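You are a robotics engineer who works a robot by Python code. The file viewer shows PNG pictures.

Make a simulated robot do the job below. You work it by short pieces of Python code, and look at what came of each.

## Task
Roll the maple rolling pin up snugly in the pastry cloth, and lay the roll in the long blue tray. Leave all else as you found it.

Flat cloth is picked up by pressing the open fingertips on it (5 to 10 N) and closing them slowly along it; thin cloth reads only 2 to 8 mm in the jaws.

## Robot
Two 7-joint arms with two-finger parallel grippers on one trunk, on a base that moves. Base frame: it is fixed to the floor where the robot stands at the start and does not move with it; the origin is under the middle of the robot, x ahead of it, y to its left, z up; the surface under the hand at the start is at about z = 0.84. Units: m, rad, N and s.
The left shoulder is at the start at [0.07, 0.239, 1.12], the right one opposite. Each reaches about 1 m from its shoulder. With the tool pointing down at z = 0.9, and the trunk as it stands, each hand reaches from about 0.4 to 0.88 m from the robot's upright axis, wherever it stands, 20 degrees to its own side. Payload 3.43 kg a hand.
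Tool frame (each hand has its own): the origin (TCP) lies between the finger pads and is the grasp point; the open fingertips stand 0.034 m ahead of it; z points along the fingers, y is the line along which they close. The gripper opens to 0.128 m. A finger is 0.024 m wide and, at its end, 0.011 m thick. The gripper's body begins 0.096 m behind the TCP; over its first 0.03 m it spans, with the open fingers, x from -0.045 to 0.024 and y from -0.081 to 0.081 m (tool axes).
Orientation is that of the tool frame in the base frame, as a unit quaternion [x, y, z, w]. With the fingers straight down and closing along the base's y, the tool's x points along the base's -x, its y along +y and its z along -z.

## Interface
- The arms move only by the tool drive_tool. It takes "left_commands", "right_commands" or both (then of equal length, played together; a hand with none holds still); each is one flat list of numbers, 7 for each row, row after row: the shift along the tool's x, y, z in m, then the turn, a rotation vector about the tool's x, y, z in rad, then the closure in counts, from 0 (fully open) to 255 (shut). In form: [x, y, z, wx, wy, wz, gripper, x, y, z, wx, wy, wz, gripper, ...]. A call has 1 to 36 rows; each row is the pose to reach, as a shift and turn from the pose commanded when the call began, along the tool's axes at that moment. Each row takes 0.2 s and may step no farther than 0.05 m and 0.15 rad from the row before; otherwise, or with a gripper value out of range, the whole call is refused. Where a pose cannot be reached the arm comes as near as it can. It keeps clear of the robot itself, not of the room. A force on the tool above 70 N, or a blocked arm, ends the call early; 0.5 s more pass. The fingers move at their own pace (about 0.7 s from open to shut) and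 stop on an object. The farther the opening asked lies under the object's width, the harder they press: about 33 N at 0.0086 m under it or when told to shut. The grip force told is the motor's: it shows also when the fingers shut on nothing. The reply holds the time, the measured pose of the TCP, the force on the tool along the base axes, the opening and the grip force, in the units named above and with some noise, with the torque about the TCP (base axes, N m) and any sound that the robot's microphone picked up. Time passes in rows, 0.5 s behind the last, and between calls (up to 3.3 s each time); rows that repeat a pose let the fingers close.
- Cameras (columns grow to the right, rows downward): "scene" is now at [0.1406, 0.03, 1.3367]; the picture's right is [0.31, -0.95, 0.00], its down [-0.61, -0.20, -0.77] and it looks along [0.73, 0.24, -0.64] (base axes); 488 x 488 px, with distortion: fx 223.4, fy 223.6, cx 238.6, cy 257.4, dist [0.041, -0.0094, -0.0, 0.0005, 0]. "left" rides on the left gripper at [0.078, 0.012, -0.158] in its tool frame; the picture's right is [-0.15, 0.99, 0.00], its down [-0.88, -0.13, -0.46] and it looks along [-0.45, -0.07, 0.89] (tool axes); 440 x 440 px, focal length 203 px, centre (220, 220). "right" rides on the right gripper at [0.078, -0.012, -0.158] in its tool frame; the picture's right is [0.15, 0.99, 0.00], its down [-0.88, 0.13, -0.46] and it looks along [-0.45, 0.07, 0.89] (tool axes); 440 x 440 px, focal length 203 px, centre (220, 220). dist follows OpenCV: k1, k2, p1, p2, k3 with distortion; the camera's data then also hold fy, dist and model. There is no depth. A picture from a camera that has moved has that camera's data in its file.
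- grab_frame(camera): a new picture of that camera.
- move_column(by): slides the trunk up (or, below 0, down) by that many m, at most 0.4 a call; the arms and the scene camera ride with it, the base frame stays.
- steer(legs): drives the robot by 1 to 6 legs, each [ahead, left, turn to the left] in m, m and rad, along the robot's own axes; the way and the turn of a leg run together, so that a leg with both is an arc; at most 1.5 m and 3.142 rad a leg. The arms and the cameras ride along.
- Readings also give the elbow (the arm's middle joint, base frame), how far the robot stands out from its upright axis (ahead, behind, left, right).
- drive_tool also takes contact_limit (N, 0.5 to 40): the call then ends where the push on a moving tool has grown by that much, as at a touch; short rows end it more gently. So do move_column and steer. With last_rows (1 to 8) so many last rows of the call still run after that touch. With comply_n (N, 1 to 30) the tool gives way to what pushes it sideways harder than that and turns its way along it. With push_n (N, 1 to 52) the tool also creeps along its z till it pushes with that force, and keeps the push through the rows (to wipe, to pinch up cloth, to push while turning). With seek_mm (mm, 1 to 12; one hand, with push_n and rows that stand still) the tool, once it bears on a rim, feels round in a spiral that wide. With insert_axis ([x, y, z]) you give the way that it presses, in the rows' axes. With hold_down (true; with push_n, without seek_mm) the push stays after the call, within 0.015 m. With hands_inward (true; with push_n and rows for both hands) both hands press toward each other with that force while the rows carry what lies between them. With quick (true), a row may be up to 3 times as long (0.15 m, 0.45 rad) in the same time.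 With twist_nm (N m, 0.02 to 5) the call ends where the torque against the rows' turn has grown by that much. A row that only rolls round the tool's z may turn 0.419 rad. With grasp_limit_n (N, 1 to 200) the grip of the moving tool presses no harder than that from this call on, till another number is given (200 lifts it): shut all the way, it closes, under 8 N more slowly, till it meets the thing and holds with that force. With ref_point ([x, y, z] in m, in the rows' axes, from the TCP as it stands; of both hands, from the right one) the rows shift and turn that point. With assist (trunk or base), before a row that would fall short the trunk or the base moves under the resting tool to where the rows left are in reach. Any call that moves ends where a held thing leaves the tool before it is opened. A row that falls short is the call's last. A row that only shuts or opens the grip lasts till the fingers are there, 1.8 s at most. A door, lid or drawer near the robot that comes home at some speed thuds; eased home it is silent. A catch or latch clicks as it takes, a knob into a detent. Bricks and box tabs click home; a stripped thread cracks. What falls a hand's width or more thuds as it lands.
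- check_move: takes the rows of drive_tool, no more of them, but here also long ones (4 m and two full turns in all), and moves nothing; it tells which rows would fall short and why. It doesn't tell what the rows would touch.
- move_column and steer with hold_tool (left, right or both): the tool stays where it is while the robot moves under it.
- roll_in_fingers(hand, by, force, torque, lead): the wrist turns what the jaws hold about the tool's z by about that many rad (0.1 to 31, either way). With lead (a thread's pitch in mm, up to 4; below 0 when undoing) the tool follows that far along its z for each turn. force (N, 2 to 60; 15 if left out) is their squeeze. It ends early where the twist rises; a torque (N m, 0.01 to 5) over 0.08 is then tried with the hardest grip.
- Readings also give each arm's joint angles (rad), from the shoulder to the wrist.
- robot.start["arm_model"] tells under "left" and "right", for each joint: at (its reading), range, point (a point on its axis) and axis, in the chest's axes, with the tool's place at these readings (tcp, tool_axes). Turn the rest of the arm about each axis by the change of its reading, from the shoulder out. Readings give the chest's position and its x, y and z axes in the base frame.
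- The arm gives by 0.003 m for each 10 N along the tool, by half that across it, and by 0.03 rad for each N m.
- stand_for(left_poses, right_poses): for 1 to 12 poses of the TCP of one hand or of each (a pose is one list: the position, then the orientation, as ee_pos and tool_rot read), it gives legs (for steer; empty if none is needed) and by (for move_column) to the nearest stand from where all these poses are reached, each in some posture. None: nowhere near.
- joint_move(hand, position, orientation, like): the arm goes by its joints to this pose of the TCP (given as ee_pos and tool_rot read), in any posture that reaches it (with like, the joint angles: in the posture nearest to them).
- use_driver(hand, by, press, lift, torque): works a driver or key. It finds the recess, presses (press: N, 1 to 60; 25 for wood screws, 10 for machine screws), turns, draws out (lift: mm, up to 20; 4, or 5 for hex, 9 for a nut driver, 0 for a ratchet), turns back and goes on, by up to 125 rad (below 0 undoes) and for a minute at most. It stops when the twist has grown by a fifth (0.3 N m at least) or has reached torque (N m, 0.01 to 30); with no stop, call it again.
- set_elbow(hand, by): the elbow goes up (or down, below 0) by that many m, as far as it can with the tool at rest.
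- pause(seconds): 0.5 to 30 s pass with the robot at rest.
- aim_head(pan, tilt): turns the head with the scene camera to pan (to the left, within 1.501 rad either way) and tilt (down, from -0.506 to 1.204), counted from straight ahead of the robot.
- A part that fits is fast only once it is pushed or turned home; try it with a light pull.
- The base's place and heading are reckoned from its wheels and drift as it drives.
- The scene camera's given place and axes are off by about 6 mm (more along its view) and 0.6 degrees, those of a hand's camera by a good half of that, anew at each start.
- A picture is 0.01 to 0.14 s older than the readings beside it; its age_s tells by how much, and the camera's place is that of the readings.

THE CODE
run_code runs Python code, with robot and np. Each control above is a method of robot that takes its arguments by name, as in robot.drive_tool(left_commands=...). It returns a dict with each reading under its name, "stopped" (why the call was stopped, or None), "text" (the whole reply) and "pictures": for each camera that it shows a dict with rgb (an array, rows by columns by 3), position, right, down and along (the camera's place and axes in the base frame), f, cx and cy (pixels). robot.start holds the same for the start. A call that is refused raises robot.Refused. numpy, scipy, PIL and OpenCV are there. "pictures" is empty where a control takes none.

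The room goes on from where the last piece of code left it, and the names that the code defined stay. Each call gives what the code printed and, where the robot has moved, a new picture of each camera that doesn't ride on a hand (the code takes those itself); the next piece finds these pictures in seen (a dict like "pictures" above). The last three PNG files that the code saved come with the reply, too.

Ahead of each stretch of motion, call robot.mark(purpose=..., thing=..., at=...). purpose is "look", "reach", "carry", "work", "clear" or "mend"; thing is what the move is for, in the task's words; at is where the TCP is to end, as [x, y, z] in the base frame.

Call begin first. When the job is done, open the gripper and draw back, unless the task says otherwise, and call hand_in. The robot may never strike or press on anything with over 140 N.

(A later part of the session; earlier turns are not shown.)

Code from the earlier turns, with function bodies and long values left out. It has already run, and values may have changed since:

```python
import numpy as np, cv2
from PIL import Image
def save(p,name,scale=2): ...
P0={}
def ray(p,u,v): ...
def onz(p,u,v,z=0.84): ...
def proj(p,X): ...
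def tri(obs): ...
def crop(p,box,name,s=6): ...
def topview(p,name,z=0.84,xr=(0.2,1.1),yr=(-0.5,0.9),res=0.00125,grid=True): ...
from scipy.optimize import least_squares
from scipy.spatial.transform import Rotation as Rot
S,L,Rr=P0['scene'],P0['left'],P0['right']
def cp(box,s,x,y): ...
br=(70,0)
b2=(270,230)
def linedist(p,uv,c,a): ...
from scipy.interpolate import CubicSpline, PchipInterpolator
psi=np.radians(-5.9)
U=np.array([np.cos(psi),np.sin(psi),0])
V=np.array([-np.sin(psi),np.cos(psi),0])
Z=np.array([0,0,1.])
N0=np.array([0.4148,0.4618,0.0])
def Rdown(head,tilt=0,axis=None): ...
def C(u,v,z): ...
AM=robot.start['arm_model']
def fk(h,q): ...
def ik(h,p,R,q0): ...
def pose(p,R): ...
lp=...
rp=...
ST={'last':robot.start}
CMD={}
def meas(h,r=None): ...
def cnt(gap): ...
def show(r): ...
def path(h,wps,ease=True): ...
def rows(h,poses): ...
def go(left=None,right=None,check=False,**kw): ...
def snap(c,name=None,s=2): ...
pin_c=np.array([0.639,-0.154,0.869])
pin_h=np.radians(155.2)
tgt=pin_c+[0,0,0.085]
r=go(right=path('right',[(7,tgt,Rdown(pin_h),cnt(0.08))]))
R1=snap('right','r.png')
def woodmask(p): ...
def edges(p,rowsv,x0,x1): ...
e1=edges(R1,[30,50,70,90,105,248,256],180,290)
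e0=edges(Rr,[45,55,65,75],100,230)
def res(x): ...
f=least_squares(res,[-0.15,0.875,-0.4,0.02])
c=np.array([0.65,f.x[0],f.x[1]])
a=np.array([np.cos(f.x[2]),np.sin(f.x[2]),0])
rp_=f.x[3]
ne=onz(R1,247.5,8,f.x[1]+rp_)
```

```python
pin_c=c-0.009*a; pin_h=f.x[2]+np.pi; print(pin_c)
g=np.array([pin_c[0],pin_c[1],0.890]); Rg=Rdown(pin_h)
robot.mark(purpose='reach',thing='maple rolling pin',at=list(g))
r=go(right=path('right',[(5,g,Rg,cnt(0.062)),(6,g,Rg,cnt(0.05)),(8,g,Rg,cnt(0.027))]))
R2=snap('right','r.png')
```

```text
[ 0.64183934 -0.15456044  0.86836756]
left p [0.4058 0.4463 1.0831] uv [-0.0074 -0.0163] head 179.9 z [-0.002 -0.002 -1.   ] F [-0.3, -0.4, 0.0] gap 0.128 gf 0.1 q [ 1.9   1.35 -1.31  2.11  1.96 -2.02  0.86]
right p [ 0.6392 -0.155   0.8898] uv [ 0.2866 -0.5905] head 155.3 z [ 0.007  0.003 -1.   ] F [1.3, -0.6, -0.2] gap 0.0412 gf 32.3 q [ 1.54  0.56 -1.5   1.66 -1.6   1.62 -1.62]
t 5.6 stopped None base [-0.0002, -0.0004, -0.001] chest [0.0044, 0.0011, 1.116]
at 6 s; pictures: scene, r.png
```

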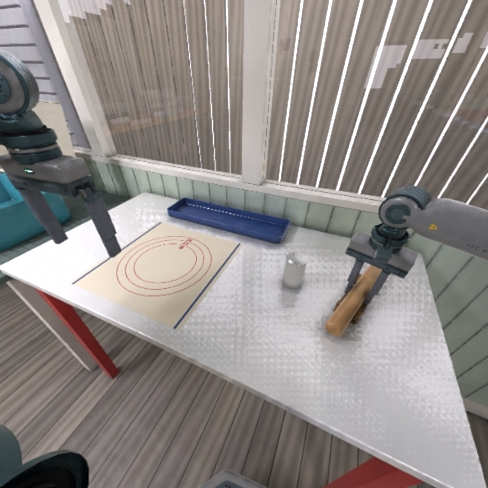

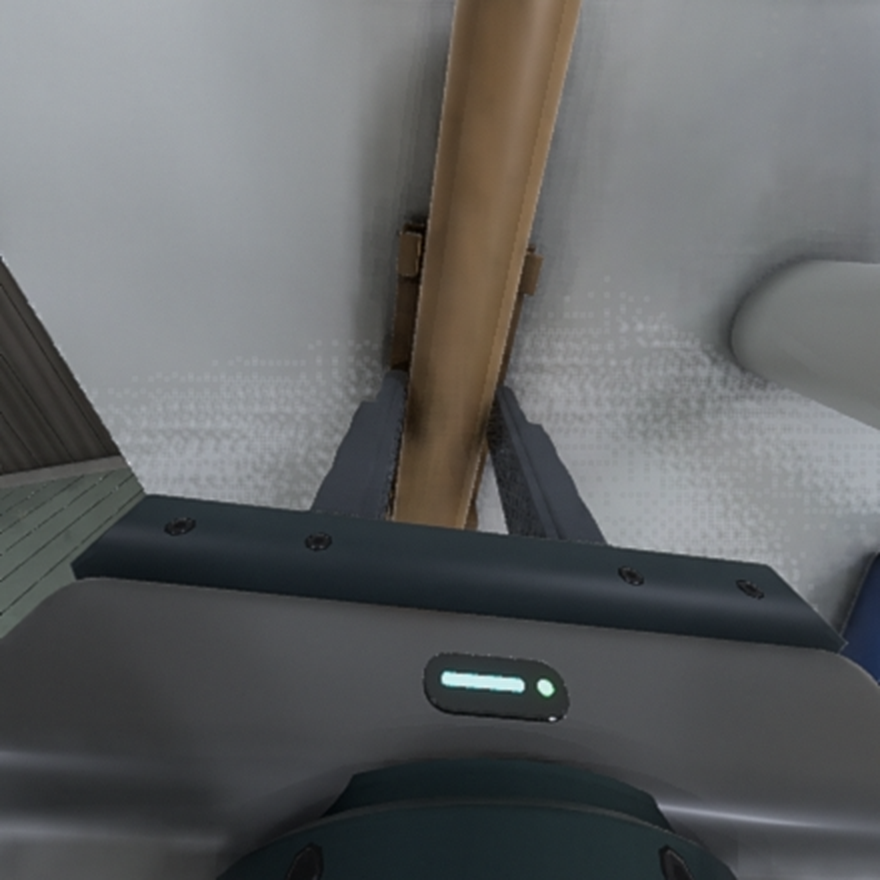

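```python
G=CMD['right'][2]
robot.mark(purpose='carry',thing='maple rolling pin',at=list(C(0.12,0,0.885)))
ps=path('right',[(3,g+[0,0,0.045],Rg,G),(6,g+[-0.04,0.01,0.10],Rdown(np.radians(143)),G),(17,np.array([0.48,0.0,0.99]),Rdown(np.pi/2),G)])
go(right=ps,check=True)
r=go(right=ps)
```

```text
every row is in reach
left p [0.4058 0.4462 1.083 ] uv [-0.0073 -0.0164] head 179.9 z [-0.002 -0.002 -1.   ] F [-0.3, -0.7, 0.0] gap 0.128 gf 0.2 q [ 1.89  1.36 -1.31  2.12  1.95 -2.01  0.86]
right p [ 0.4799 -0.0015  0.9922] uv [ 0.1124 -0.4542] head 89.8 z [-0.003  0.006 -1.   ] F [1.0, -0.4, -2.6] gap 0.0412 gf 32.8 q [ 1.75  0.32 -1.48  1.98 -1.36  1.63  0.11]
t 9.5 stopped None base [-0.0002, -0.0004, -0.001] chest [0.0027, 0.0017, 1.1221]
at 10 s; pictures: scene
```

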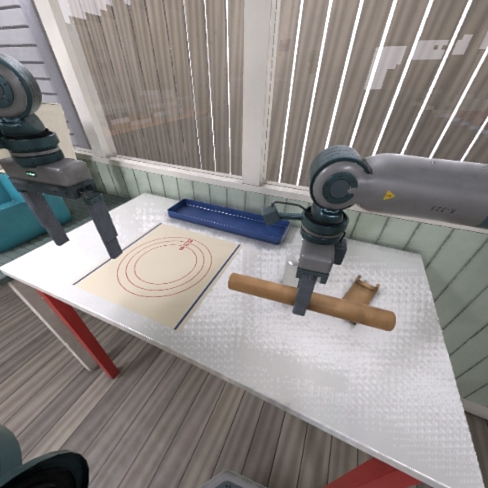

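```python
def resync(r):
    ST['last']=r
    for h in ('left','right'): CMD[h]=[*meas(h,r),CMD[h][2]]
    show(r)
B=N0-0.365*U
leg=Rot.from_rotvec([0,0,-psi/2]).apply(B); print(B,leg)
robot.mark(purpose='carry',thing='maple rolling pin',at=list(C(0.12,0,0.99)))
r=robot.steer(legs=[[float(leg[0]),float(leg[1]),float(psi)]]); resync(r)
robot.mark(purpose='look',thing='pastry cloth',at=list(meas('right')[0]))
r=robot.aim_head(pan=0.0,tilt=0.85); resync(r)
S1=snap('scene','s.png'); R3=snap('right','r.png')
topview(S1,'top.png',xr=(0.3,1.1),yr=(0.0,0.85),res=0.001,z=0.842)
```

```text
[0.05173347 0.49931928 0.        ] [0.02596772 0.50132003 0.        ]
left p [0.5139 0.8873 1.0837] uv [0.0548 0.4334] head 173.2 z [-0.002 -0.002 -1.   ] F [0.6, -0.1, -0.1] gap 0.128 gf 0.0 q [ 1.89  1.36 -1.31  2.12  1.95 -2.01  0.86]
right p [0.5303 0.4345 0.9913] uv [ 0.1177 -0.0153] head 83.0 z [-0.    -0.003 -1.   ] F [0.1, 0.1, -3.8] gap 0.0412 gf 32.5 q [ 1.75  0.31 -1.48  1.98 -1.36  1.64  0.11]
t 12.9 stopped None base [0.0563, 0.493, -0.121] chest [0.0607, 0.4954, 1.1218]
left p [0.5125 0.8867 1.0836] uv [0.0535 0.4327] head 173.0 z [-0.002 -0.002 -1.   ] F [0.7, 0.3, 0.1] gap 0.128 gf 0.0 q [ 1.89  1.36 -1.31  2.12  1.95 -2.01  0.86]
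right p [0.5311 0.4347 0.991 ] uv [ 0.1185 -0.015 ] head 83.0 z [-0.    -0.003 -1.   ] F [-0.2, 0.3, -3.4] gap 0.0412 gf 32.7 q [ 1.75  0.31 -1.48  1.98 -1.36  1.64  0.11]
t 14.1 stopped None base [0.0562, 0.493, -0.121] chest [0.0606, 0.4949, 1.1218]
at 14 s; pictures: scene, s.png, r.png, top.png
```

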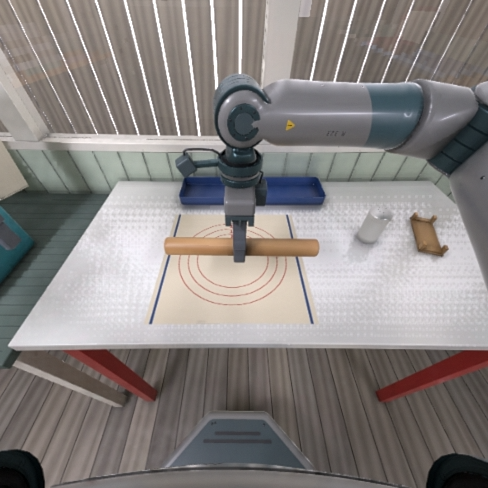

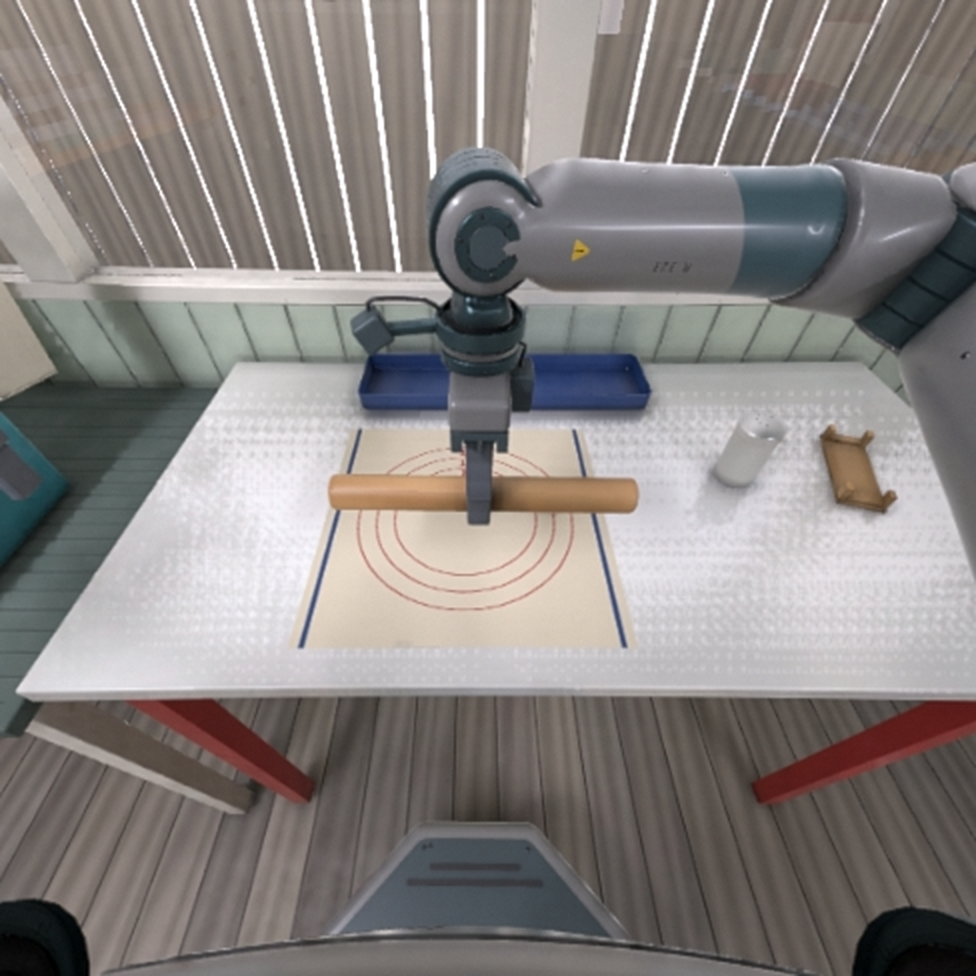

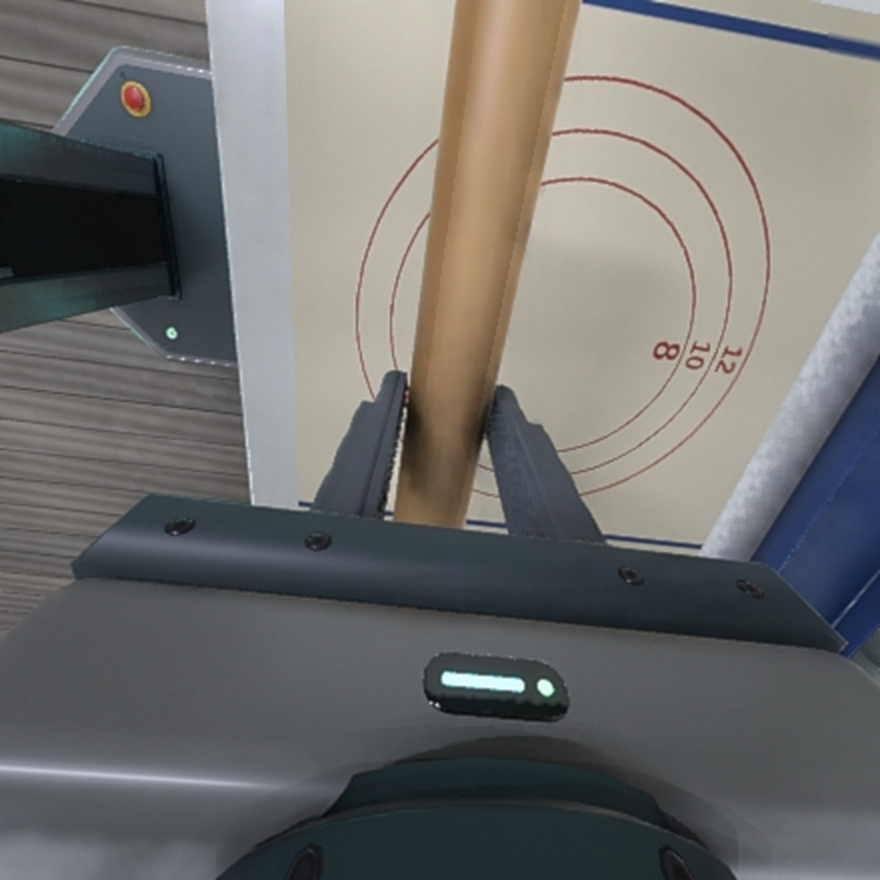

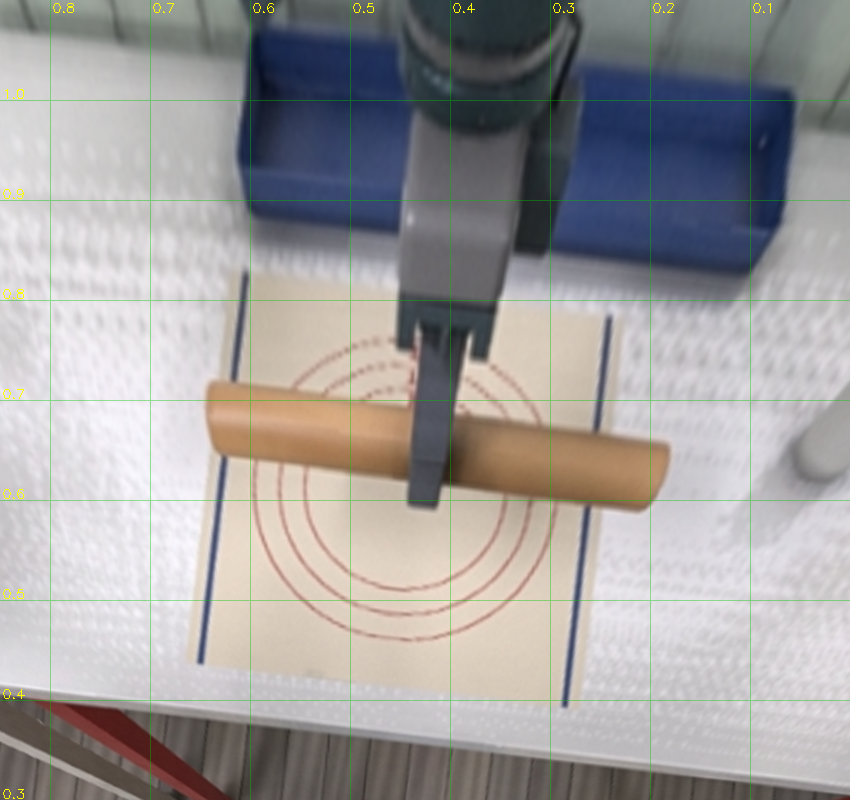

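```python
def uv(p): d=np.array(p)-N0; return np.round([d@U,d@V,p[2]],4)
for z in (0.84,0.844):
    print(z)
    print('scene stripe ends',[np.round(onz(S1,x/2-.5,y/2-.5,z),4) for x,y in [(301.5,647),(624.5,647),(360,430),(575.5,430)]])
    print(' uv',[uv(onz(S1,x/2-.5,y/2-.5,z)) for x,y in [(301.5,647),(624.5,647),(360,430),(575.5,430)]])
    print('right near edge',[uv(onz(R3,x/2-.5,y/2-.5,z)) for x,y in [(284,5),(290,250),(298,498)]])
    print('right far edge',[uv(onz(R3,x/2-.5,y/2-.5,z)) for x,y in [(878,233),(703,548)]])
    print('right stripes',[uv(onz(R3,x/2-.5,y/2-.5,z)) for x,y in [(590,1),(875,52),(302,504),(698,546)]])
tcp=meas('right')[0]
print('tcp',uv(tcp),'pin ends',[uv(onz(S1,x/2-.5,y/2-.5,tcp[2]-0.023)) for x,y in [(329,492),(638.5,496)]])
def cview(p,name,z=0.842,ur=(-0.05,0.6),vr=(-0.35,0.3),res=0.0007,step=0.05,ret=False):
    us=np.arange(ur[1],ur[0],-res); vs=np.arange(vr[1],vr[0],-res)
    A,Bv=np.meshgrid(us,vs,indexing='ij')
    pts=N0+A.ravel()[:,None]*U+Bv.ravel()[:,None]*V+z*Z
    c=pts-np.array(p['position']); c=np.stack([c@p['right'],c@p['down'],c@p['along']],1)
    x=c[:,0]/c[:,2]; y=c[:,1]/c[:,2]; bad=np.zeros(len(x),bool)
    if 'dist' in p:
        k1,k2,p1,p2,k3=p['dist']; r2=x*x+y*y; f=1+k1*r2+k2*r2*r2+k3*r2**3
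        x,y=x*f+2*p1*x*y+p2*(r2+2*x*x), y*f+p1*(r2+2*y*y)+2*p2*x*y; bad=r2>3
    u=x*p['f']+p['cx']; v=y*p.get('fy',p['f'])+p['cy']; u[(c[:,2]<0.01)|bad]=-10
    im=np.ascontiguousarray(cv2.remap(p['rgb'],u.reshape(A.shape).astype(np.float32),v.reshape(A.shape).astype(np.float32),cv2.INTER_CUBIC))
    ov=im.copy()
    for gx in np.arange(np.ceil(ur[0]/step)*step,ur[1],step):
        r_=int(round((ur[1]-gx)/res)); cv2.line(ov,(0,r_),(im.shape[1],r_),(0,200,0),1)
        for o in (im,ov): cv2.putText(o,f'{gx:.2f}',(2,r_-2),0,0.42,(255,0,255),1)
    for gy in np.arange(np.ceil(vr[0]/step)*step,vr[1],step):
        cc=int(round((vr[1]-gy)/res)); cv2.line(ov,(cc,0),(cc,im.shape[0]),(0,200,0),1)
        for o in (im,ov): cv2.putText(o,f'{gy:.2f}',(cc+2,12),0,0.42,(255,0,255),1)
    im=cv2.addWeighted(im,0.75,ov,0.25,0)
    if ret: return im
    Image.fromarray(im).save(name)
cview(R3,'a.png'); cview(S1,'b.png')
```

```text
0.84
scene stripe ends [array([0.4388, 0.6503, 0.84  ]), array([0.3949, 0.2853, 0.84  ]), array([0.829 , 0.6054, 0.84  ]), array([0.7855, 0.2375, 0.84  ])]
 uv [array([0.0045, 0.19  , 0.84  ]), array([-0.0017, -0.1776,  0.84  ]), array([0.3972, 0.1854, 0.84  ]), array([ 0.3918, -0.185 ,  0.84  ])]
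right near edge [array([0.0076, 0.1624, 0.84  ]), array([0.0061, 0.038 , 0.84  ]), array([ 0.0053, -0.1724,  0.84  ])]
right far edge [array([0.404 , 0.1005, 0.84  ]), array([ 0.4035, -0.1811,  0.84  ])]
right stripes [array([0.1756, 0.1859, 0.84  ]), array([0.3449, 0.1865, 0.84  ]), array([ 0.0088, -0.1788,  0.84  ]), array([ 0.3975, -0.1793,  0.84  ])]
0.844
scene stripe ends [array([0.4367, 0.6489, 0.844 ]), array([0.3932, 0.2869, 0.844 ]), array([0.8237, 0.6043, 0.844 ]), array([0.7806, 0.2395, 0.844 ])]
 uv [array([0.0026, 0.1884, 0.844 ]), array([-0.0035, -0.1762,  0.844 ]), array([0.3921, 0.1838, 0.844 ]), array([ 0.3868, -0.1835,  0.844 ])]
right near edge [array([0.0089, 0.1611, 0.844 ]), array([0.0074, 0.0383, 0.844 ]), array([ 0.0066, -0.1694,  0.844 ])]
right far edge [array([0.4002, 0.1   , 0.844 ]), array([ 0.3997, -0.178 ,  0.844 ])]
right stripes [array([0.1747, 0.1843, 0.844 ]), array([0.3419, 0.1849, 0.844 ]), array([ 0.0101, -0.1757,  0.844 ]), array([ 0.3937, -0.1762,  0.844 ])]
tcp [ 0.1185 -0.015   0.991 ] pin ends [array([0.1249, 0.152 , 0.968 ]), array([ 0.1135, -0.1883,  0.968 ])]
at 14 s; pictures: a.png, b.png
```

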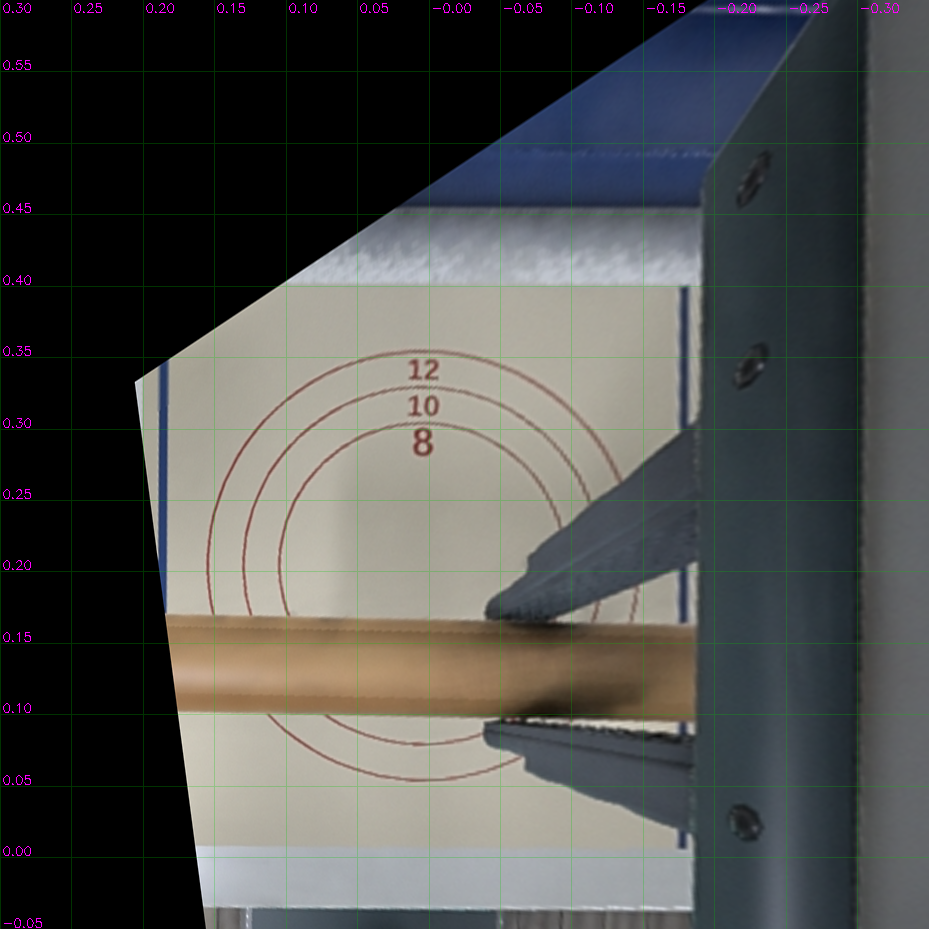

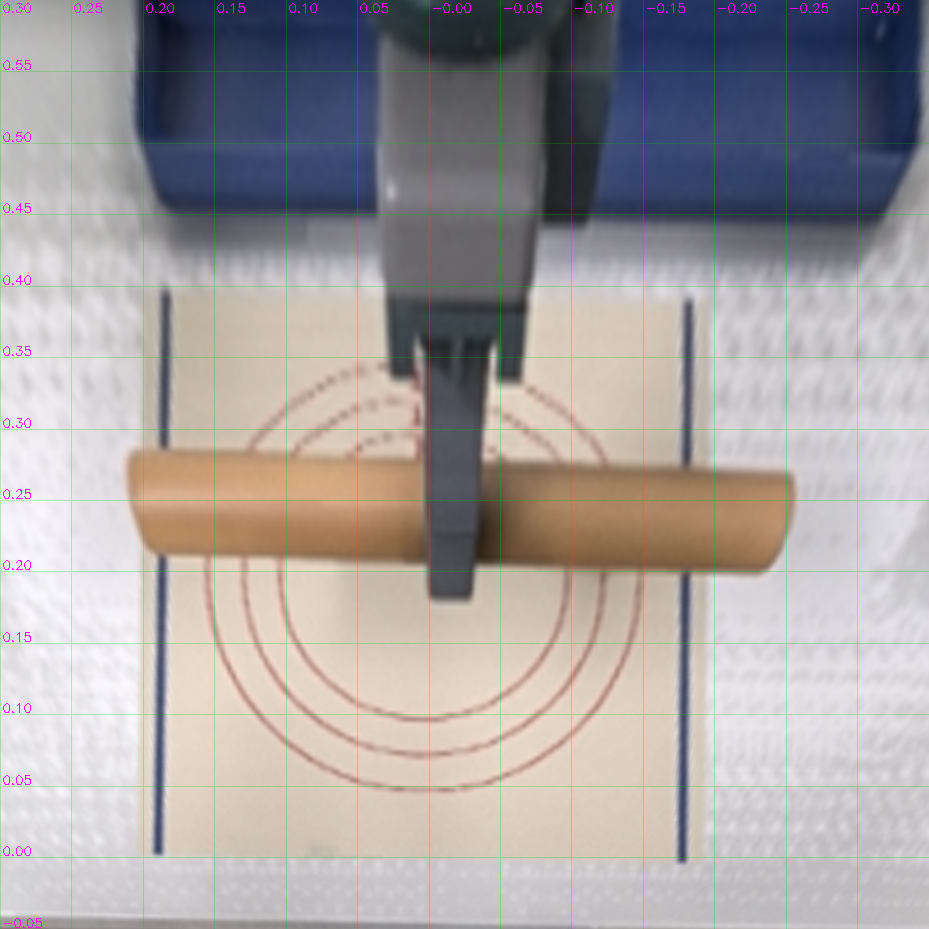

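```python
N0=N0+0.005*U+0.004*V
psi=np.radians(-6.3); U=np.array([np.cos(psi),np.sin(psi),0]); V=np.array([-np.sin(psi),np.cos(psi),0])
RH=Rdown(psi+np.pi/2)
pl=path('left',[(12,C(0.025,0.25,0.96),RH,cnt(0.03))])
pr=path('right',[(12,C(0.115,0.003,0.897),RH,G)])
go(left=pl,right=pr,check=True)
q=np.array(ST['last']['left_joint angles'])
for u,v,z in [(0.025,0.25,0.96),(0.015,0.10,0.875),(0.15,0.1,0.92),(0.41,0.1,0.92)]:
    q,e=ik('left',np.array([0.365+u,v,z-1.12]),Rdown(np.pi/2),q); print(np.round(q,2),round(e,4),np.round(fk('left',q)[2][3],2))
```

```text
every row is in reach
[ 1.6   0.99 -1.33  2.45  1.79 -1.72 -0.09] 0.0 [0.33 0.58 0.02]
[ 1.45  0.54 -1.47  2.42  1.53 -1.67  0.3 ] 0.0 [ 0.45  0.43 -0.04]
[ 1.52  0.54 -1.41  2.01  1.59 -1.71 -0.1 ] 0.0 [ 0.45  0.43 -0.01]
[ 1.58  0.19 -1.47  0.86  1.51 -1.66 -0.89] 0.0001 [0.49 0.28 0.01]
at 14 s; pictures: scene
```

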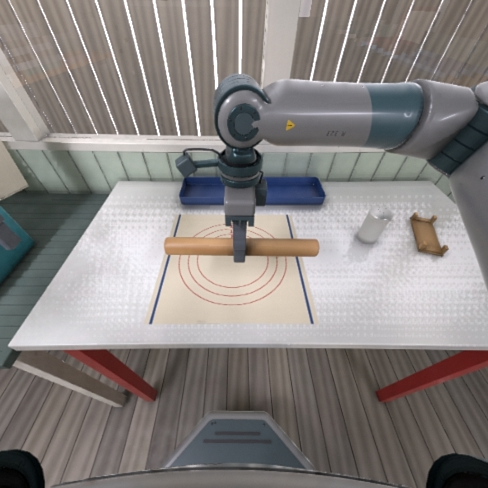

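```python
robot.mark(purpose='carry',thing='maple rolling pin',at=list(C(0.115,0.003,0.884)))
r=go(left=pl,right=pr)
r=go(right=path('right',[(6,C(0.115,0.003,0.877),RH,G)],ease=False),contact_limit=4)
print(r['right_torque'])
Lp=snap('left','l.png'); Rp=snap('right','r.png')
```

```text
Traceback (most recent call last):
  File "code13", line 3, in <module>
    r=go(left=pl,right=pr)
  File "code6", line 38, in go
    r=robot.drive_tool(**a,**kw); ST['last']=r
Refused: row 4 steps farther than a row can; nothing moved
at 14 s; pictures: scene
```

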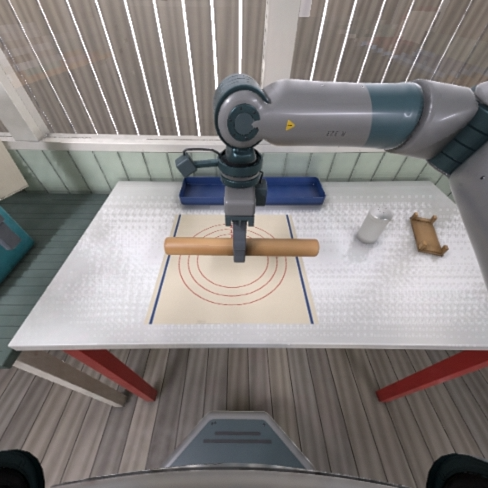

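```python
pl=path('left',[(16,C(0.025,0.25,0.96),RH,cnt(0.03))])
pr=path('right',[(16,C(0.115,0.003,0.897),RH,G)])
r=go(left=pl,right=pr)
r=go(right=path('right',[(6,C(0.115,0.003,0.877),RH,G)],ease=False),contact_limit=4)
print(r['right_torque'])
Lp=snap('left','l.png'); Rp=snap('right','r.png')
```

```text
left p [0.4716 0.7093 0.9607] uv [0.0243 0.2482] head 84.2 z [-0.003  0.    -1.   ] F [0.3, 0.6, -0.3] gap 0.0299 gf 0.0 q [ 1.63  1.03 -1.35  2.48  1.8  -1.71 -0.09]
right p [0.536  0.4559 0.8958] uv [0.1161 0.0034] head 83.7 z [-0.001 -0.001 -1.   ] F [-0.3, 1.5, -2.0] gap 0.0412 gf 33.2 q [ 1.61  0.26 -1.58  1.98 -1.54  1.56  0.14]
t 18.8 stopped None base [0.0562, 0.493, -0.121] chest [0.0608, 0.4927, 1.1201]
left p [0.4714 0.7094 0.9608] uv [0.0241 0.2483] head 84.2 z [-0.003  0.    -1.   ] F [0.7, -0.1, 0.4] gap 0.0299 gf 0.0 q [ 1.63  1.03 -1.35  2.48  1.8  -1.72 -0.09]
right p [0.5353 0.4562 0.8775] uv [0.1154 0.0036] head 83.7 z [ 0.001 -0.004 -1.   ] F [0.7, 0.0, -1.4] gap 0.0412 gf 32.1 q [ 1.59  0.26 -1.6   1.98 -1.57  1.54  0.14]
t 20.5 stopped None base [0.0562, 0.493, -0.121] chest [0.0606, 0.4928, 1.1202]
[-0.07, 0.0, -0.01]
at 21 s; pictures: scene, l.png, r.png
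```

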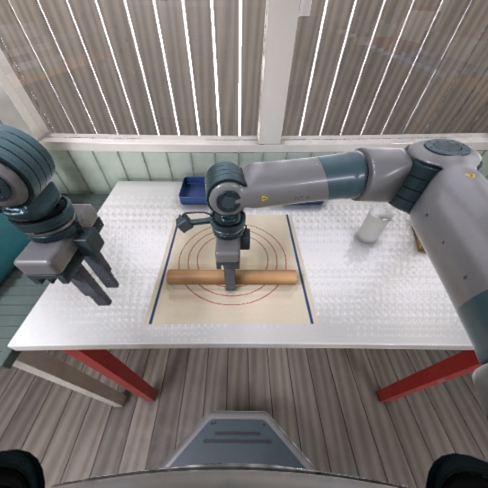

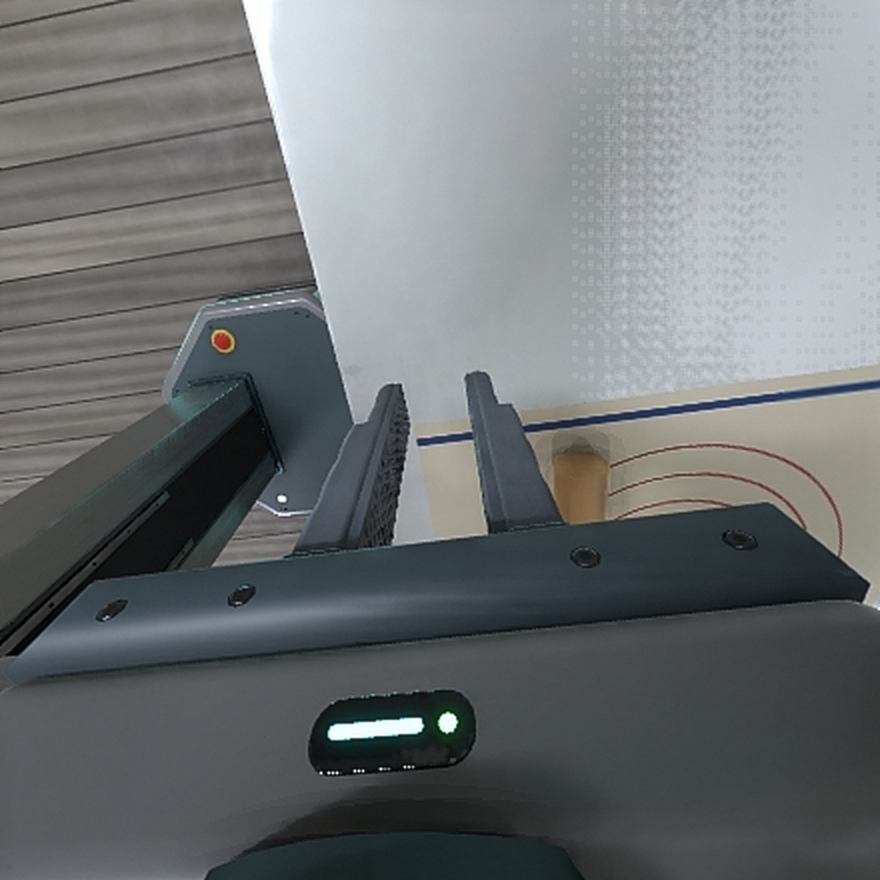

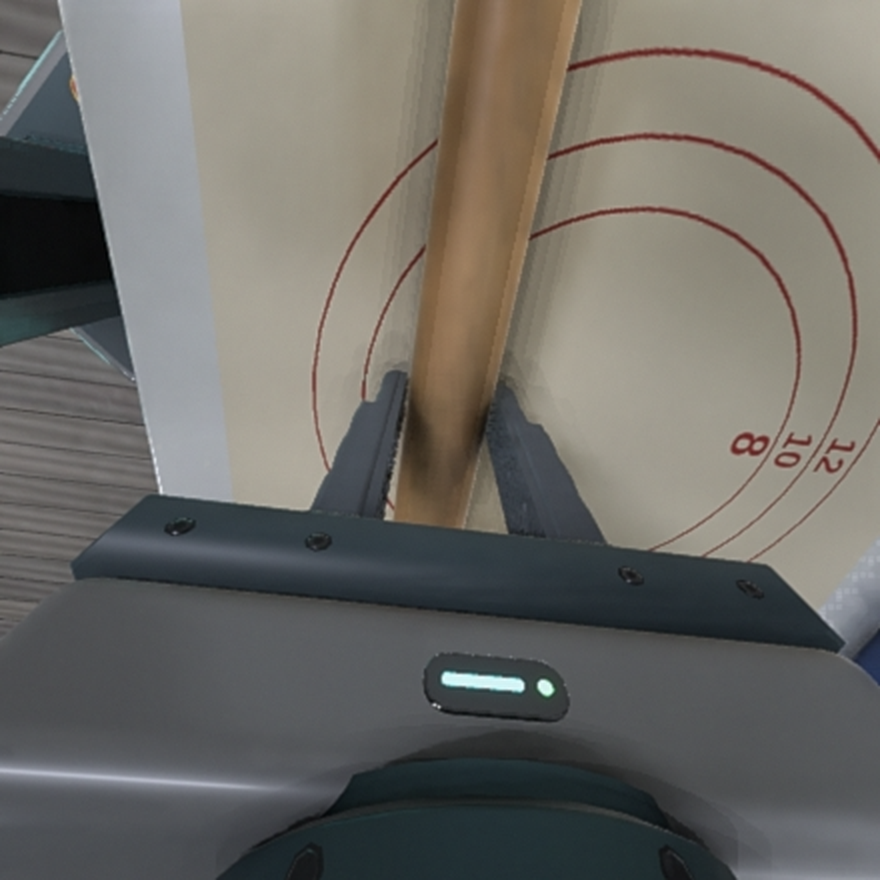

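```python
r=go(right=path('right',[(4,C(0.115,0.003,0.870),RH,G)],ease=False),contact_limit=3)
print(r['right_torque'])
```

```text
left p [0.4716 0.7093 0.9606] uv [0.0243 0.2482] head 84.2 z [-0.001  0.001 -1.   ] F [0.2, -0.1, 0.1] gap 0.0299 gf 0.1 q [ 1.63  1.03 -1.35  2.48  1.8  -1.72 -0.09]
right p [0.5356 0.4558 0.8776] uv [0.1158 0.0033] head 83.5 z [-0.    -0.003 -1.   ] F [0.0, 0.0, -3.3] gap 0.0412 gf 32.7 q [ 1.59  0.26 -1.6   1.98 -1.57  1.54  0.14]
t 21.6 stopped stopped in row 3 (right hand): the force on the tool changed by as much as was asked; the commanded pose now lies on the row's line, as far along as the tool got base [0.0562, 0.493, -0.121] chest [0.0608, 0.4927, 1.12]
[-0.05, 0.02, -0.02]
at 22 s; pictures: scene
```

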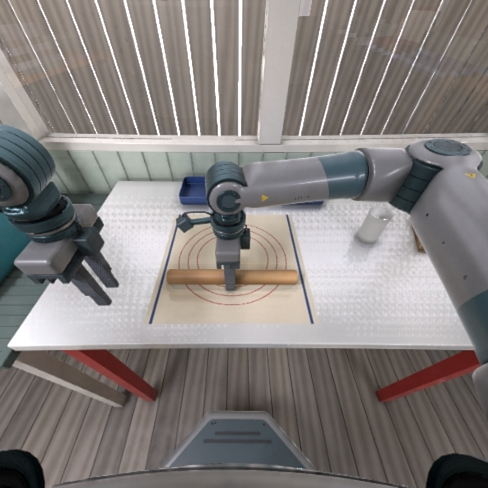

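```python
Rp=snap('right')
def redpts(p):
    s=p['rgb'].astype(float); m=(s[...,0]-s[...,1]>38)&(s[...,1]-s[...,2]<14)
    v,u=np.nonzero(m); return u,v
def fitcirc(p,z):
    u,v=redpts(p); P=np.array([uv(onz(p,a_,b_,z)) for a_,b_ in zip(u,v)])[:,:2]
    c=np.array([0.197,0.0]); 
    for it in range(4):
        rr=np.linalg.norm(P-c,axis=1); k=np.abs(rr-0.1524)<0.009
        s=least_squares(lambda x: np.linalg.norm(P[k]-x[:2],axis=1)-x[2],[*c,0.15],loss='soft_l1',f_scale=0.001); c=s.x[:2]
    return np.round(s.x,4),k.sum()
for z in (0.83,0.835,0.84):
    print(z,fitcirc(Rp,z),fitcirc(R3,z),fitcirc(P0['left'],z))
    print('  edge',[uv(onz(Rp,x/2-.5,y/2-.5,z))[:2] for x,y in [(181,5),(206,250),(231,498)]], [uv(onz(Lp,x/2-.5,y/2-.5,z))[:2] for x,y in [(418,442),(433,535)]])
sat=cv2.cvtColor(Rp['rgb'],cv2.COLOR_RGB2HSV)[...,1].astype(float)
E=[]
for v in (10,50,90,130,170):
    l=sat[v,190:305]; idx=np.where(l>85)[0]; 
    runs=np.split(idx,np.where(np.diff(idx)>1)[0]+1); run=max(runs,key=len)
    E+= [(190+run[0]-0.5,v),(190+run[-1]+0.5,v)]
print(E)
def res(x): 
    return [linedist(Rp,q,C(x[0],0,x[1]),V+x[2]*U+x[3]*Z)-0.0208 for q in E]
s=least_squares(res,[0.115,0.86,0,0]); print(s.x,np.round(s.fun,4))
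```

```text
0.83 (array([0.2036, 0.0068, 0.1507]), np.int64(605)) (array([-45.9291,   7.3684,   0.15  ]), np.int64(0)) (array([0.197, 0.   , 0.15 ]), np.int64(0))
  edge [array([-0.0008,  0.1419]), array([-0.0015,  0.0593]), array([-0.0029, -0.081 ])] [array([-0.0038,  0.1822]), array([-0.0061,  0.0868])]
0.835 (array([0.2016, 0.0065, 0.149 ]), np.int64(593)) (array([0.203 , 0.011 , 0.1442]), np.int64(22)) (array([0.197, 0.   , 0.15 ]), np.int64(0))
  edge [array([0.0018, 0.1405]), array([0.0011, 0.0598]), array([-0.0003, -0.0771])] [array([-0.0031,  0.1846]), array([-0.0053,  0.091 ])]
0.84 (array([0.2001, 0.0046, 0.1489]), np.int64(580)) (array([0.2013, 0.012 , 0.15  ]), np.int64(0)) (array([0.197, 0.   , 0.15 ]), np.int64(0))
  edge [array([0.0043, 0.139 ]), array([0.0036, 0.0604]), array([ 0.0023, -0.0731])] [array([-0.0024,  0.1871]), array([-0.0046,  0.0951])]
[(np.float64(249.5), 10), (np.float64(286.5), 10), (np.float64(222.5), 50), (np.float64(278.5), 50), (np.float64(217.5), 90), (np.float64(269.5), 90), (np.float64(212.5), 130), (np.float64(260.5), 130), (np.float64(207.5), 170), (np.float64(251.5), 170)]
[ 0.1126597   0.87844914  0.10842021 -0.50196502] [-0.0085 -0.0016  0.0064 -0.0007  0.003  -0.0005 -0.0004 -0.0004 -0.0039
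 -0.0003]
at 22 s; pictures: none, as the robot has not moved
```

```python
p0=CMD['right'][0]
robot.mark(purpose='reach',thing='pastry cloth',at=list(C(0.022,-0.10,0.885)))
pr=path('right',[(1,p0,RH,cnt(0.043)),(3,p0,RH,cnt(0.06)),(6,C(0.113,-0.005,0.928),RH,cnt(0.06)),(9,C(0.06,-0.07,0.93),RH,cnt(0.045)),(14,C(0.022,-0.10,0.888),RH,cnt(0.03))])
l0=CMD['left'][0]
pl=path('left',[(6,l0,RH,cnt(0.03)),(14,C(0.022,0.10,0.888),RH,cnt(0.03))])
go(left=pl,right=pr,check=True)
r=go(left=pl,right=pr)
Lp=snap('left','l.png'); Rp=snap('right','r.png')
```

```text
every row is in reach
left p [0.4549 0.5601 0.8869] uv [0.0241 0.0981] head 84.2 z [-0.001  0.001 -1.   ] F [0.3, -0.4, -0.4] gap 0.0299 gf 0.1 q [ 1.5   0.57 -1.49  2.43  1.56 -1.65  0.3 ]
right p [0.4305 0.3634 0.8875] uv [ 0.0214 -0.1001] head 83.8 z [-0.001  0.007 -1.   ] F [-0.2, -0.1, 0.2] gap 0.0297 gf 0.1 q [ 1.6   0.5  -1.6   2.4  -1.57  1.54  0.32]
t 25.3 stopped None base [0.0562, 0.493, -0.121] chest [0.0605, 0.4927, 1.1245]
at 25 s; pictures: scene, l.png, r.png
```

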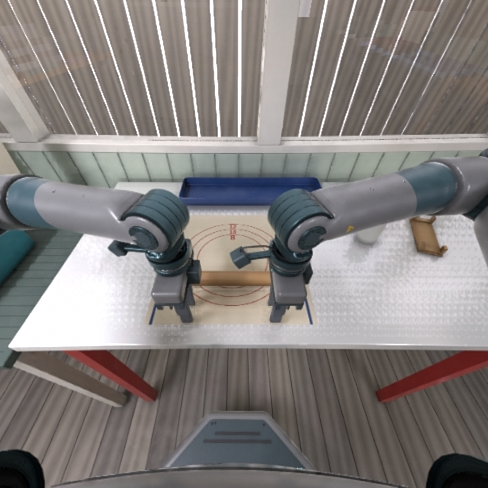

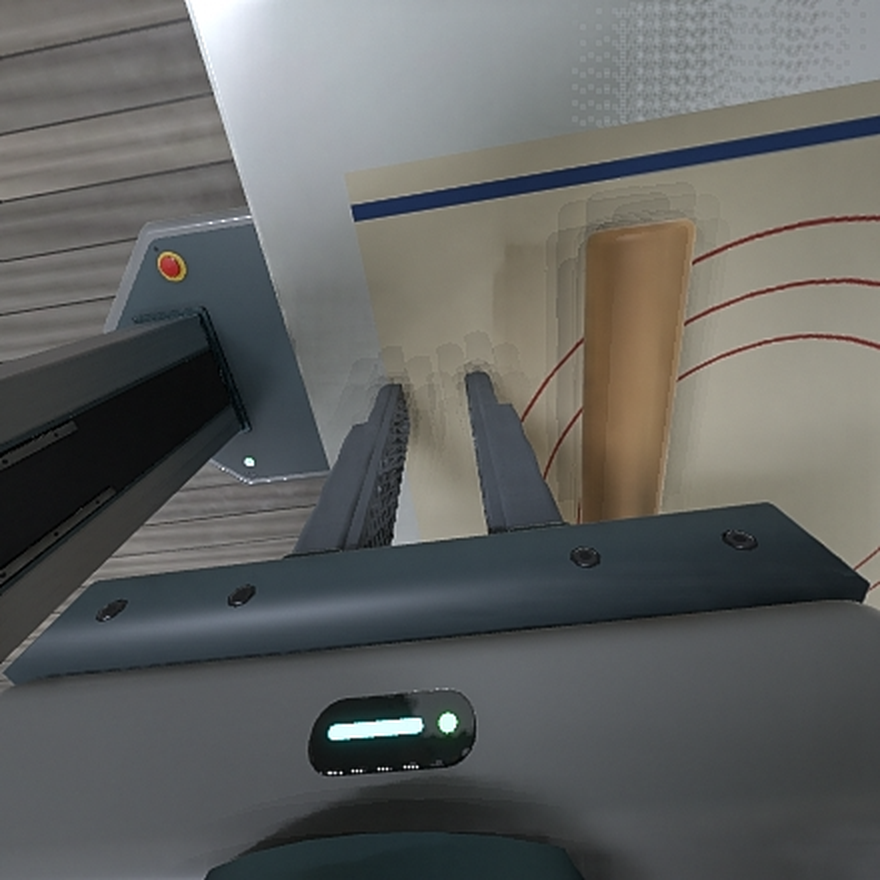

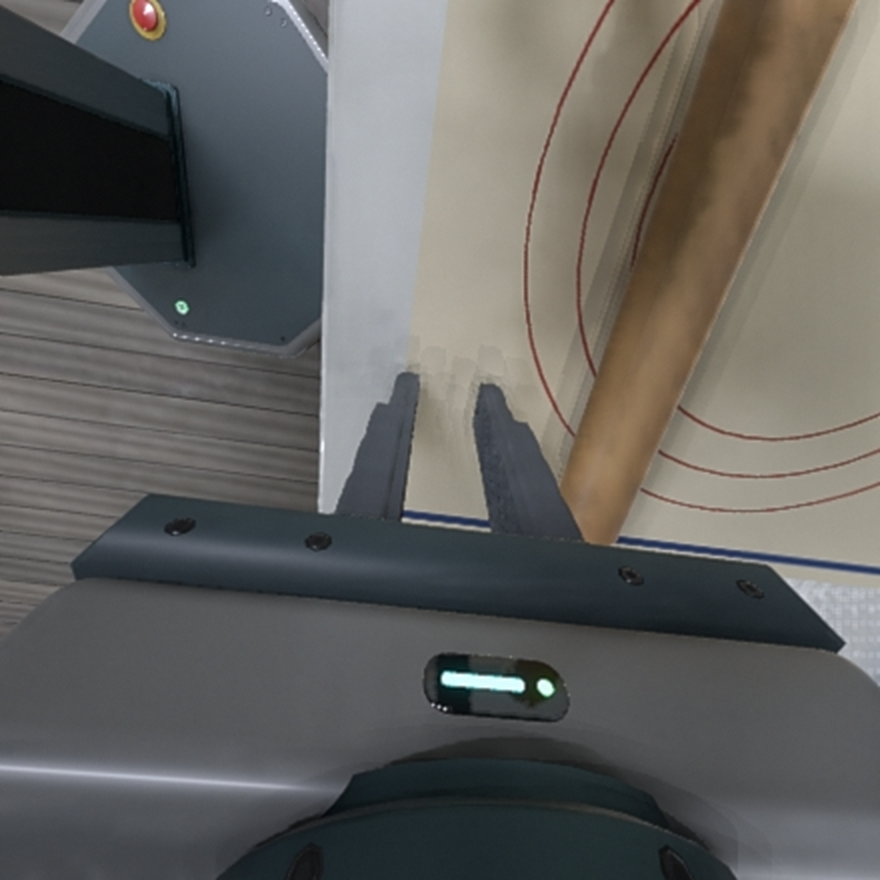

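```python
def tipdraw(p,h,name,box=(150,130,330,270),s=6,extra=None):
    P,R=meas(h); gp=ST['last'][h+'_finger_gap']/2
    im=np.array(Image.fromarray(p['rgb']).crop(box).resize(((box[2]-box[0])*s,(box[3]-box[1])*s),Image.BICUBIC))
    for sg in (-1,1):
        pts=np.array([[0.012,sg*gp,0.034],[0.012,sg*(gp+0.011),0.034],[-0.012,sg*(gp+0.011),0.034],[-0.012,sg*gp,0.034]])
        q=(proj(p,P+R.apply(pts))+0.5-np.array(box[:2]))*s
        cv2.polylines(im,[q.astype(np.int32)],True,(0,255,0),1)
    Image.fromarray(im).save(name)
tipdraw(Lp,'left','a.png'); tipdraw(Rp,'right','b.png')
for z in (0.835,0.84):
    print(z,'edge R',[uv(onz(Rp,x/2-.5,y/2-.5,z))[:2] for x,y in [(445,5),(427,200),(413,335)]],'L',[uv(onz(Lp,x/2-.5,y/2-.5,z))[:2] for x,y in [(345,174),(378,335),(420,535)]])
    zc=z+0.022
    print('pin R',[uv(onz(Rp,x/2-.5,y/2-.5,zc))[:2] for x,y in [(718,5),(853,5),(563,490),(640,490)]],'L',[uv(onz(Lp,x/2-.5,y/2-.5,zc))[:2] for x,y in [(585,250),(693,250),(583,510),(660,510)]])
    S2=seen['scene']; print('pin S',[uv(onz(S2,x,y,zc))[:2] for x,y in [(230,270.5),(230,285.5)]])
```

```text
0.835 edge R [array([-0.0004,  0.0547]), array([ 0.0014, -0.0097]), array([ 0.0023, -0.0704])] L [array([-0.0028,  0.2036]), array([-0.0032,  0.1334]), array([-0.0033,  0.0015])]
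pin R [array([0.0926, 0.0604]), array([0.138 , 0.0672]), array([ 0.096 , -0.1379]), array([ 0.1383, -0.1314])] L [array([0.0944, 0.1601]), array([0.1394, 0.1537]), array([0.0957, 0.0243]), array([0.1392, 0.0181])]
pin S [array([0.1358, 0.005 ]), array([0.0883, 0.0043])]
0.84 edge R [array([-0.0002,  0.0528]), array([ 0.0016, -0.01  ]), array([ 0.0025, -0.0693])] L [array([-0.0019,  0.2029]), array([-0.0023,  0.1344]), array([-0.0024,  0.0056])]
pin R [array([0.0904, 0.0582]), array([0.1347, 0.0649]), array([ 0.0937, -0.1349]), array([ 0.135 , -0.1286])] L [array([0.0929, 0.1605]), array([0.1366, 0.1542]), array([0.0941, 0.0283]), array([0.1364, 0.0223])]
pin S [array([0.1319, 0.0048]), array([0.0849, 0.0041])]
at 25 s; pictures: a.png, b.png
```

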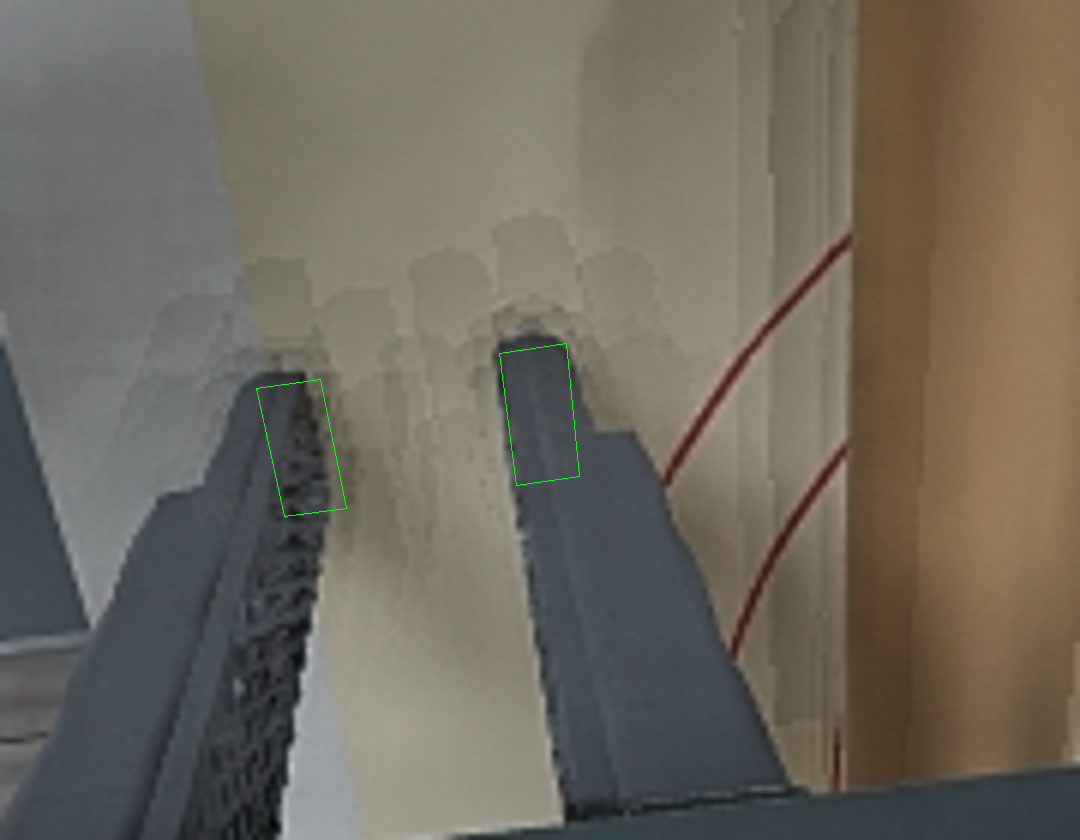

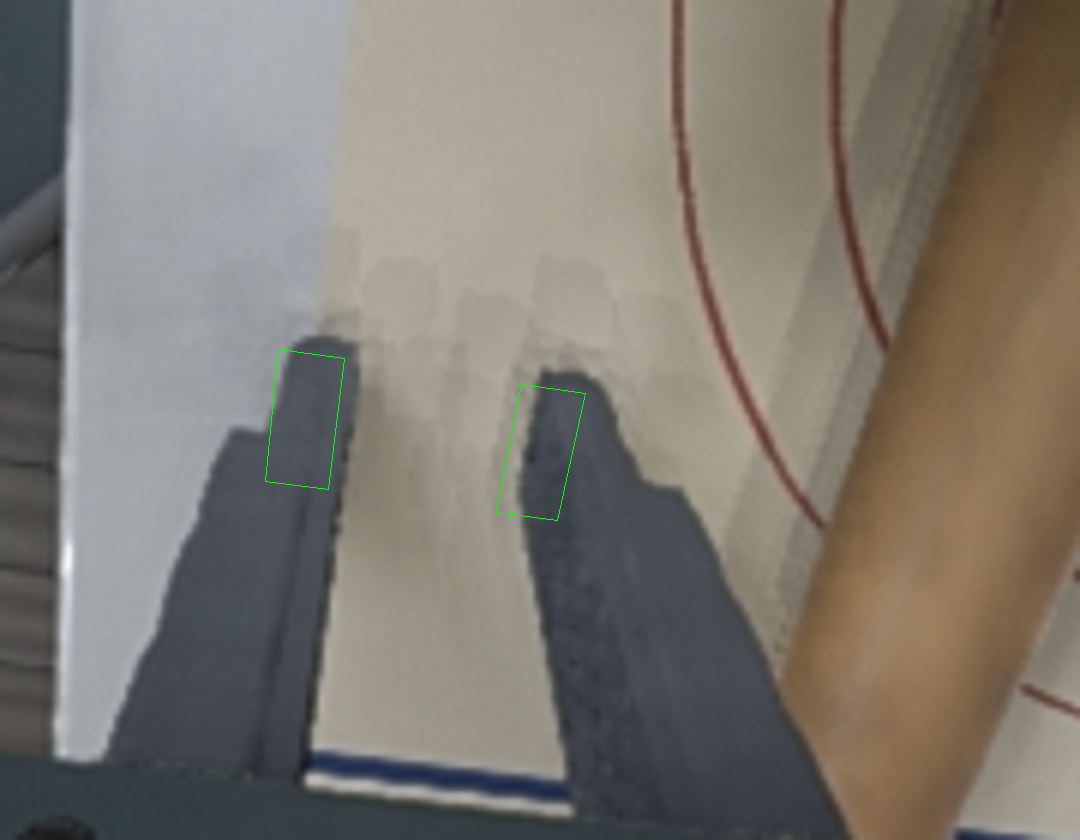

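```python
def snap(c,name=None,s=2):
    p=dict(robot.grab_frame(camera=c)['pictures'][c])
    if c=='right': p['cx']+=3.0; p['cy']-=2.0
    if c=='left': p['cx']-=1.5; p['cy']-=1.7
    if name: save(p,name,s)
    return p
g0=0.036
robot.mark(purpose='reach',thing='pastry cloth',at=list(C(0.025,-0.10,0.871)))
pr=path('right',[(2,C(0.0255,-0.10,0.882),RH,cnt(g0)),(9,C(0.0255,-0.10,0.882),RH,cnt(g0))],ease=False)
pl=path('left',[(2,C(0.0235,0.10,0.882),RH,cnt(g0)),(9,C(0.0235,0.10,0.882),RH,cnt(g0))],ease=False)
pr=[(p,R,cnt(g0)) for p,R,_ in pr]; pl=[(p,R,cnt(g0)) for p,R,_ in pl]
r=go(left=pl,right=pr,push_n=7)
print(r['text'])
Lp=snap('left','l.png'); Rp=snap('right','r.png')
```

```text
left p [0.4554 0.5596 0.8756] uv [0.0247 0.0976] head 84.2 z [ 0.  0. -1.] F [-0.4, 1.1, 6.2] gap 0.036 gf 0.1 q [ 1.48  0.58 -1.51  2.43  1.53 -1.64  0.29]
right p [0.436  0.3627 0.8744] uv [ 0.027  -0.1002] head 84.1 z [ 0.002  0.007 -1.   ] F [-0.8, -0.9, 6.8] gap 0.0357 gf 0.0 q [ 1.57  0.49 -1.61  2.38 -1.61  1.54  0.3 ]
t 27.5 stopped None base [0.0562, 0.493, -0.121] chest [0.0595, 0.4922, 1.124]
t: 27.5
left_ee_pos: [0.4554, 0.5596, 0.8756]
left_tool_rot: [0.742, 0.67, 0.0, 0.0]
left_contact_force: [-0.4, 1.1, 6.2]
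left_mean force: [0.16, 0.36, 6.26]
left_torque: [-0.03, -0.11, 0.0]
left_finger_gap: 0.036
left_grasp_force: 0.1
left_joint angles: [1.477, 0.578, -1.506, 2.429, 1.527, -1.642, 0.293]
left_elbow: [0.5536, 0.8849, 1.0898]
right_ee_pos: [0.436, 0.3627, 0.8744]
right_tool_rot: [0.743, 0.67, 0.003, -0.002]
right_contact_force: [-0.8, -0.9, 6.8]
right_mean force: [-0.1, -0.34, 5.82]
right_torque: [-0.08, 0.04, 0.0]
right_finger_gap: 0.0357
right_grasp_force: 0.0
right_joint angles: [1.573, 0.494, -1.613, 2.384, -1.606, 1.538, 0.305]
right_elbow: [0.4673, 0.0271, 1.1237]
left joints allow a turn about the tool's z of: [3.142, -2.618]
right joints allow a turn about the tool's z of: [2.618, -3.316]
trunk travel left (down, up): [-0.601, 0.339]
robot x, y, heading: [0.0562, 0.493, -0.121]
stands out: [0.533, 0.299, 0.515, 0.481]
chest position: [0.0595, 0.4922, 1.124]
chest axes: [[0.9928, -0.12, -0.0031], [0.12, 0.9928, -0.0001], [0.0031, -0.0003, 1.0]]
head pan, tilt: [0.0, 0.852]
at 27 s; pictures: scene, l.png, r.png
```

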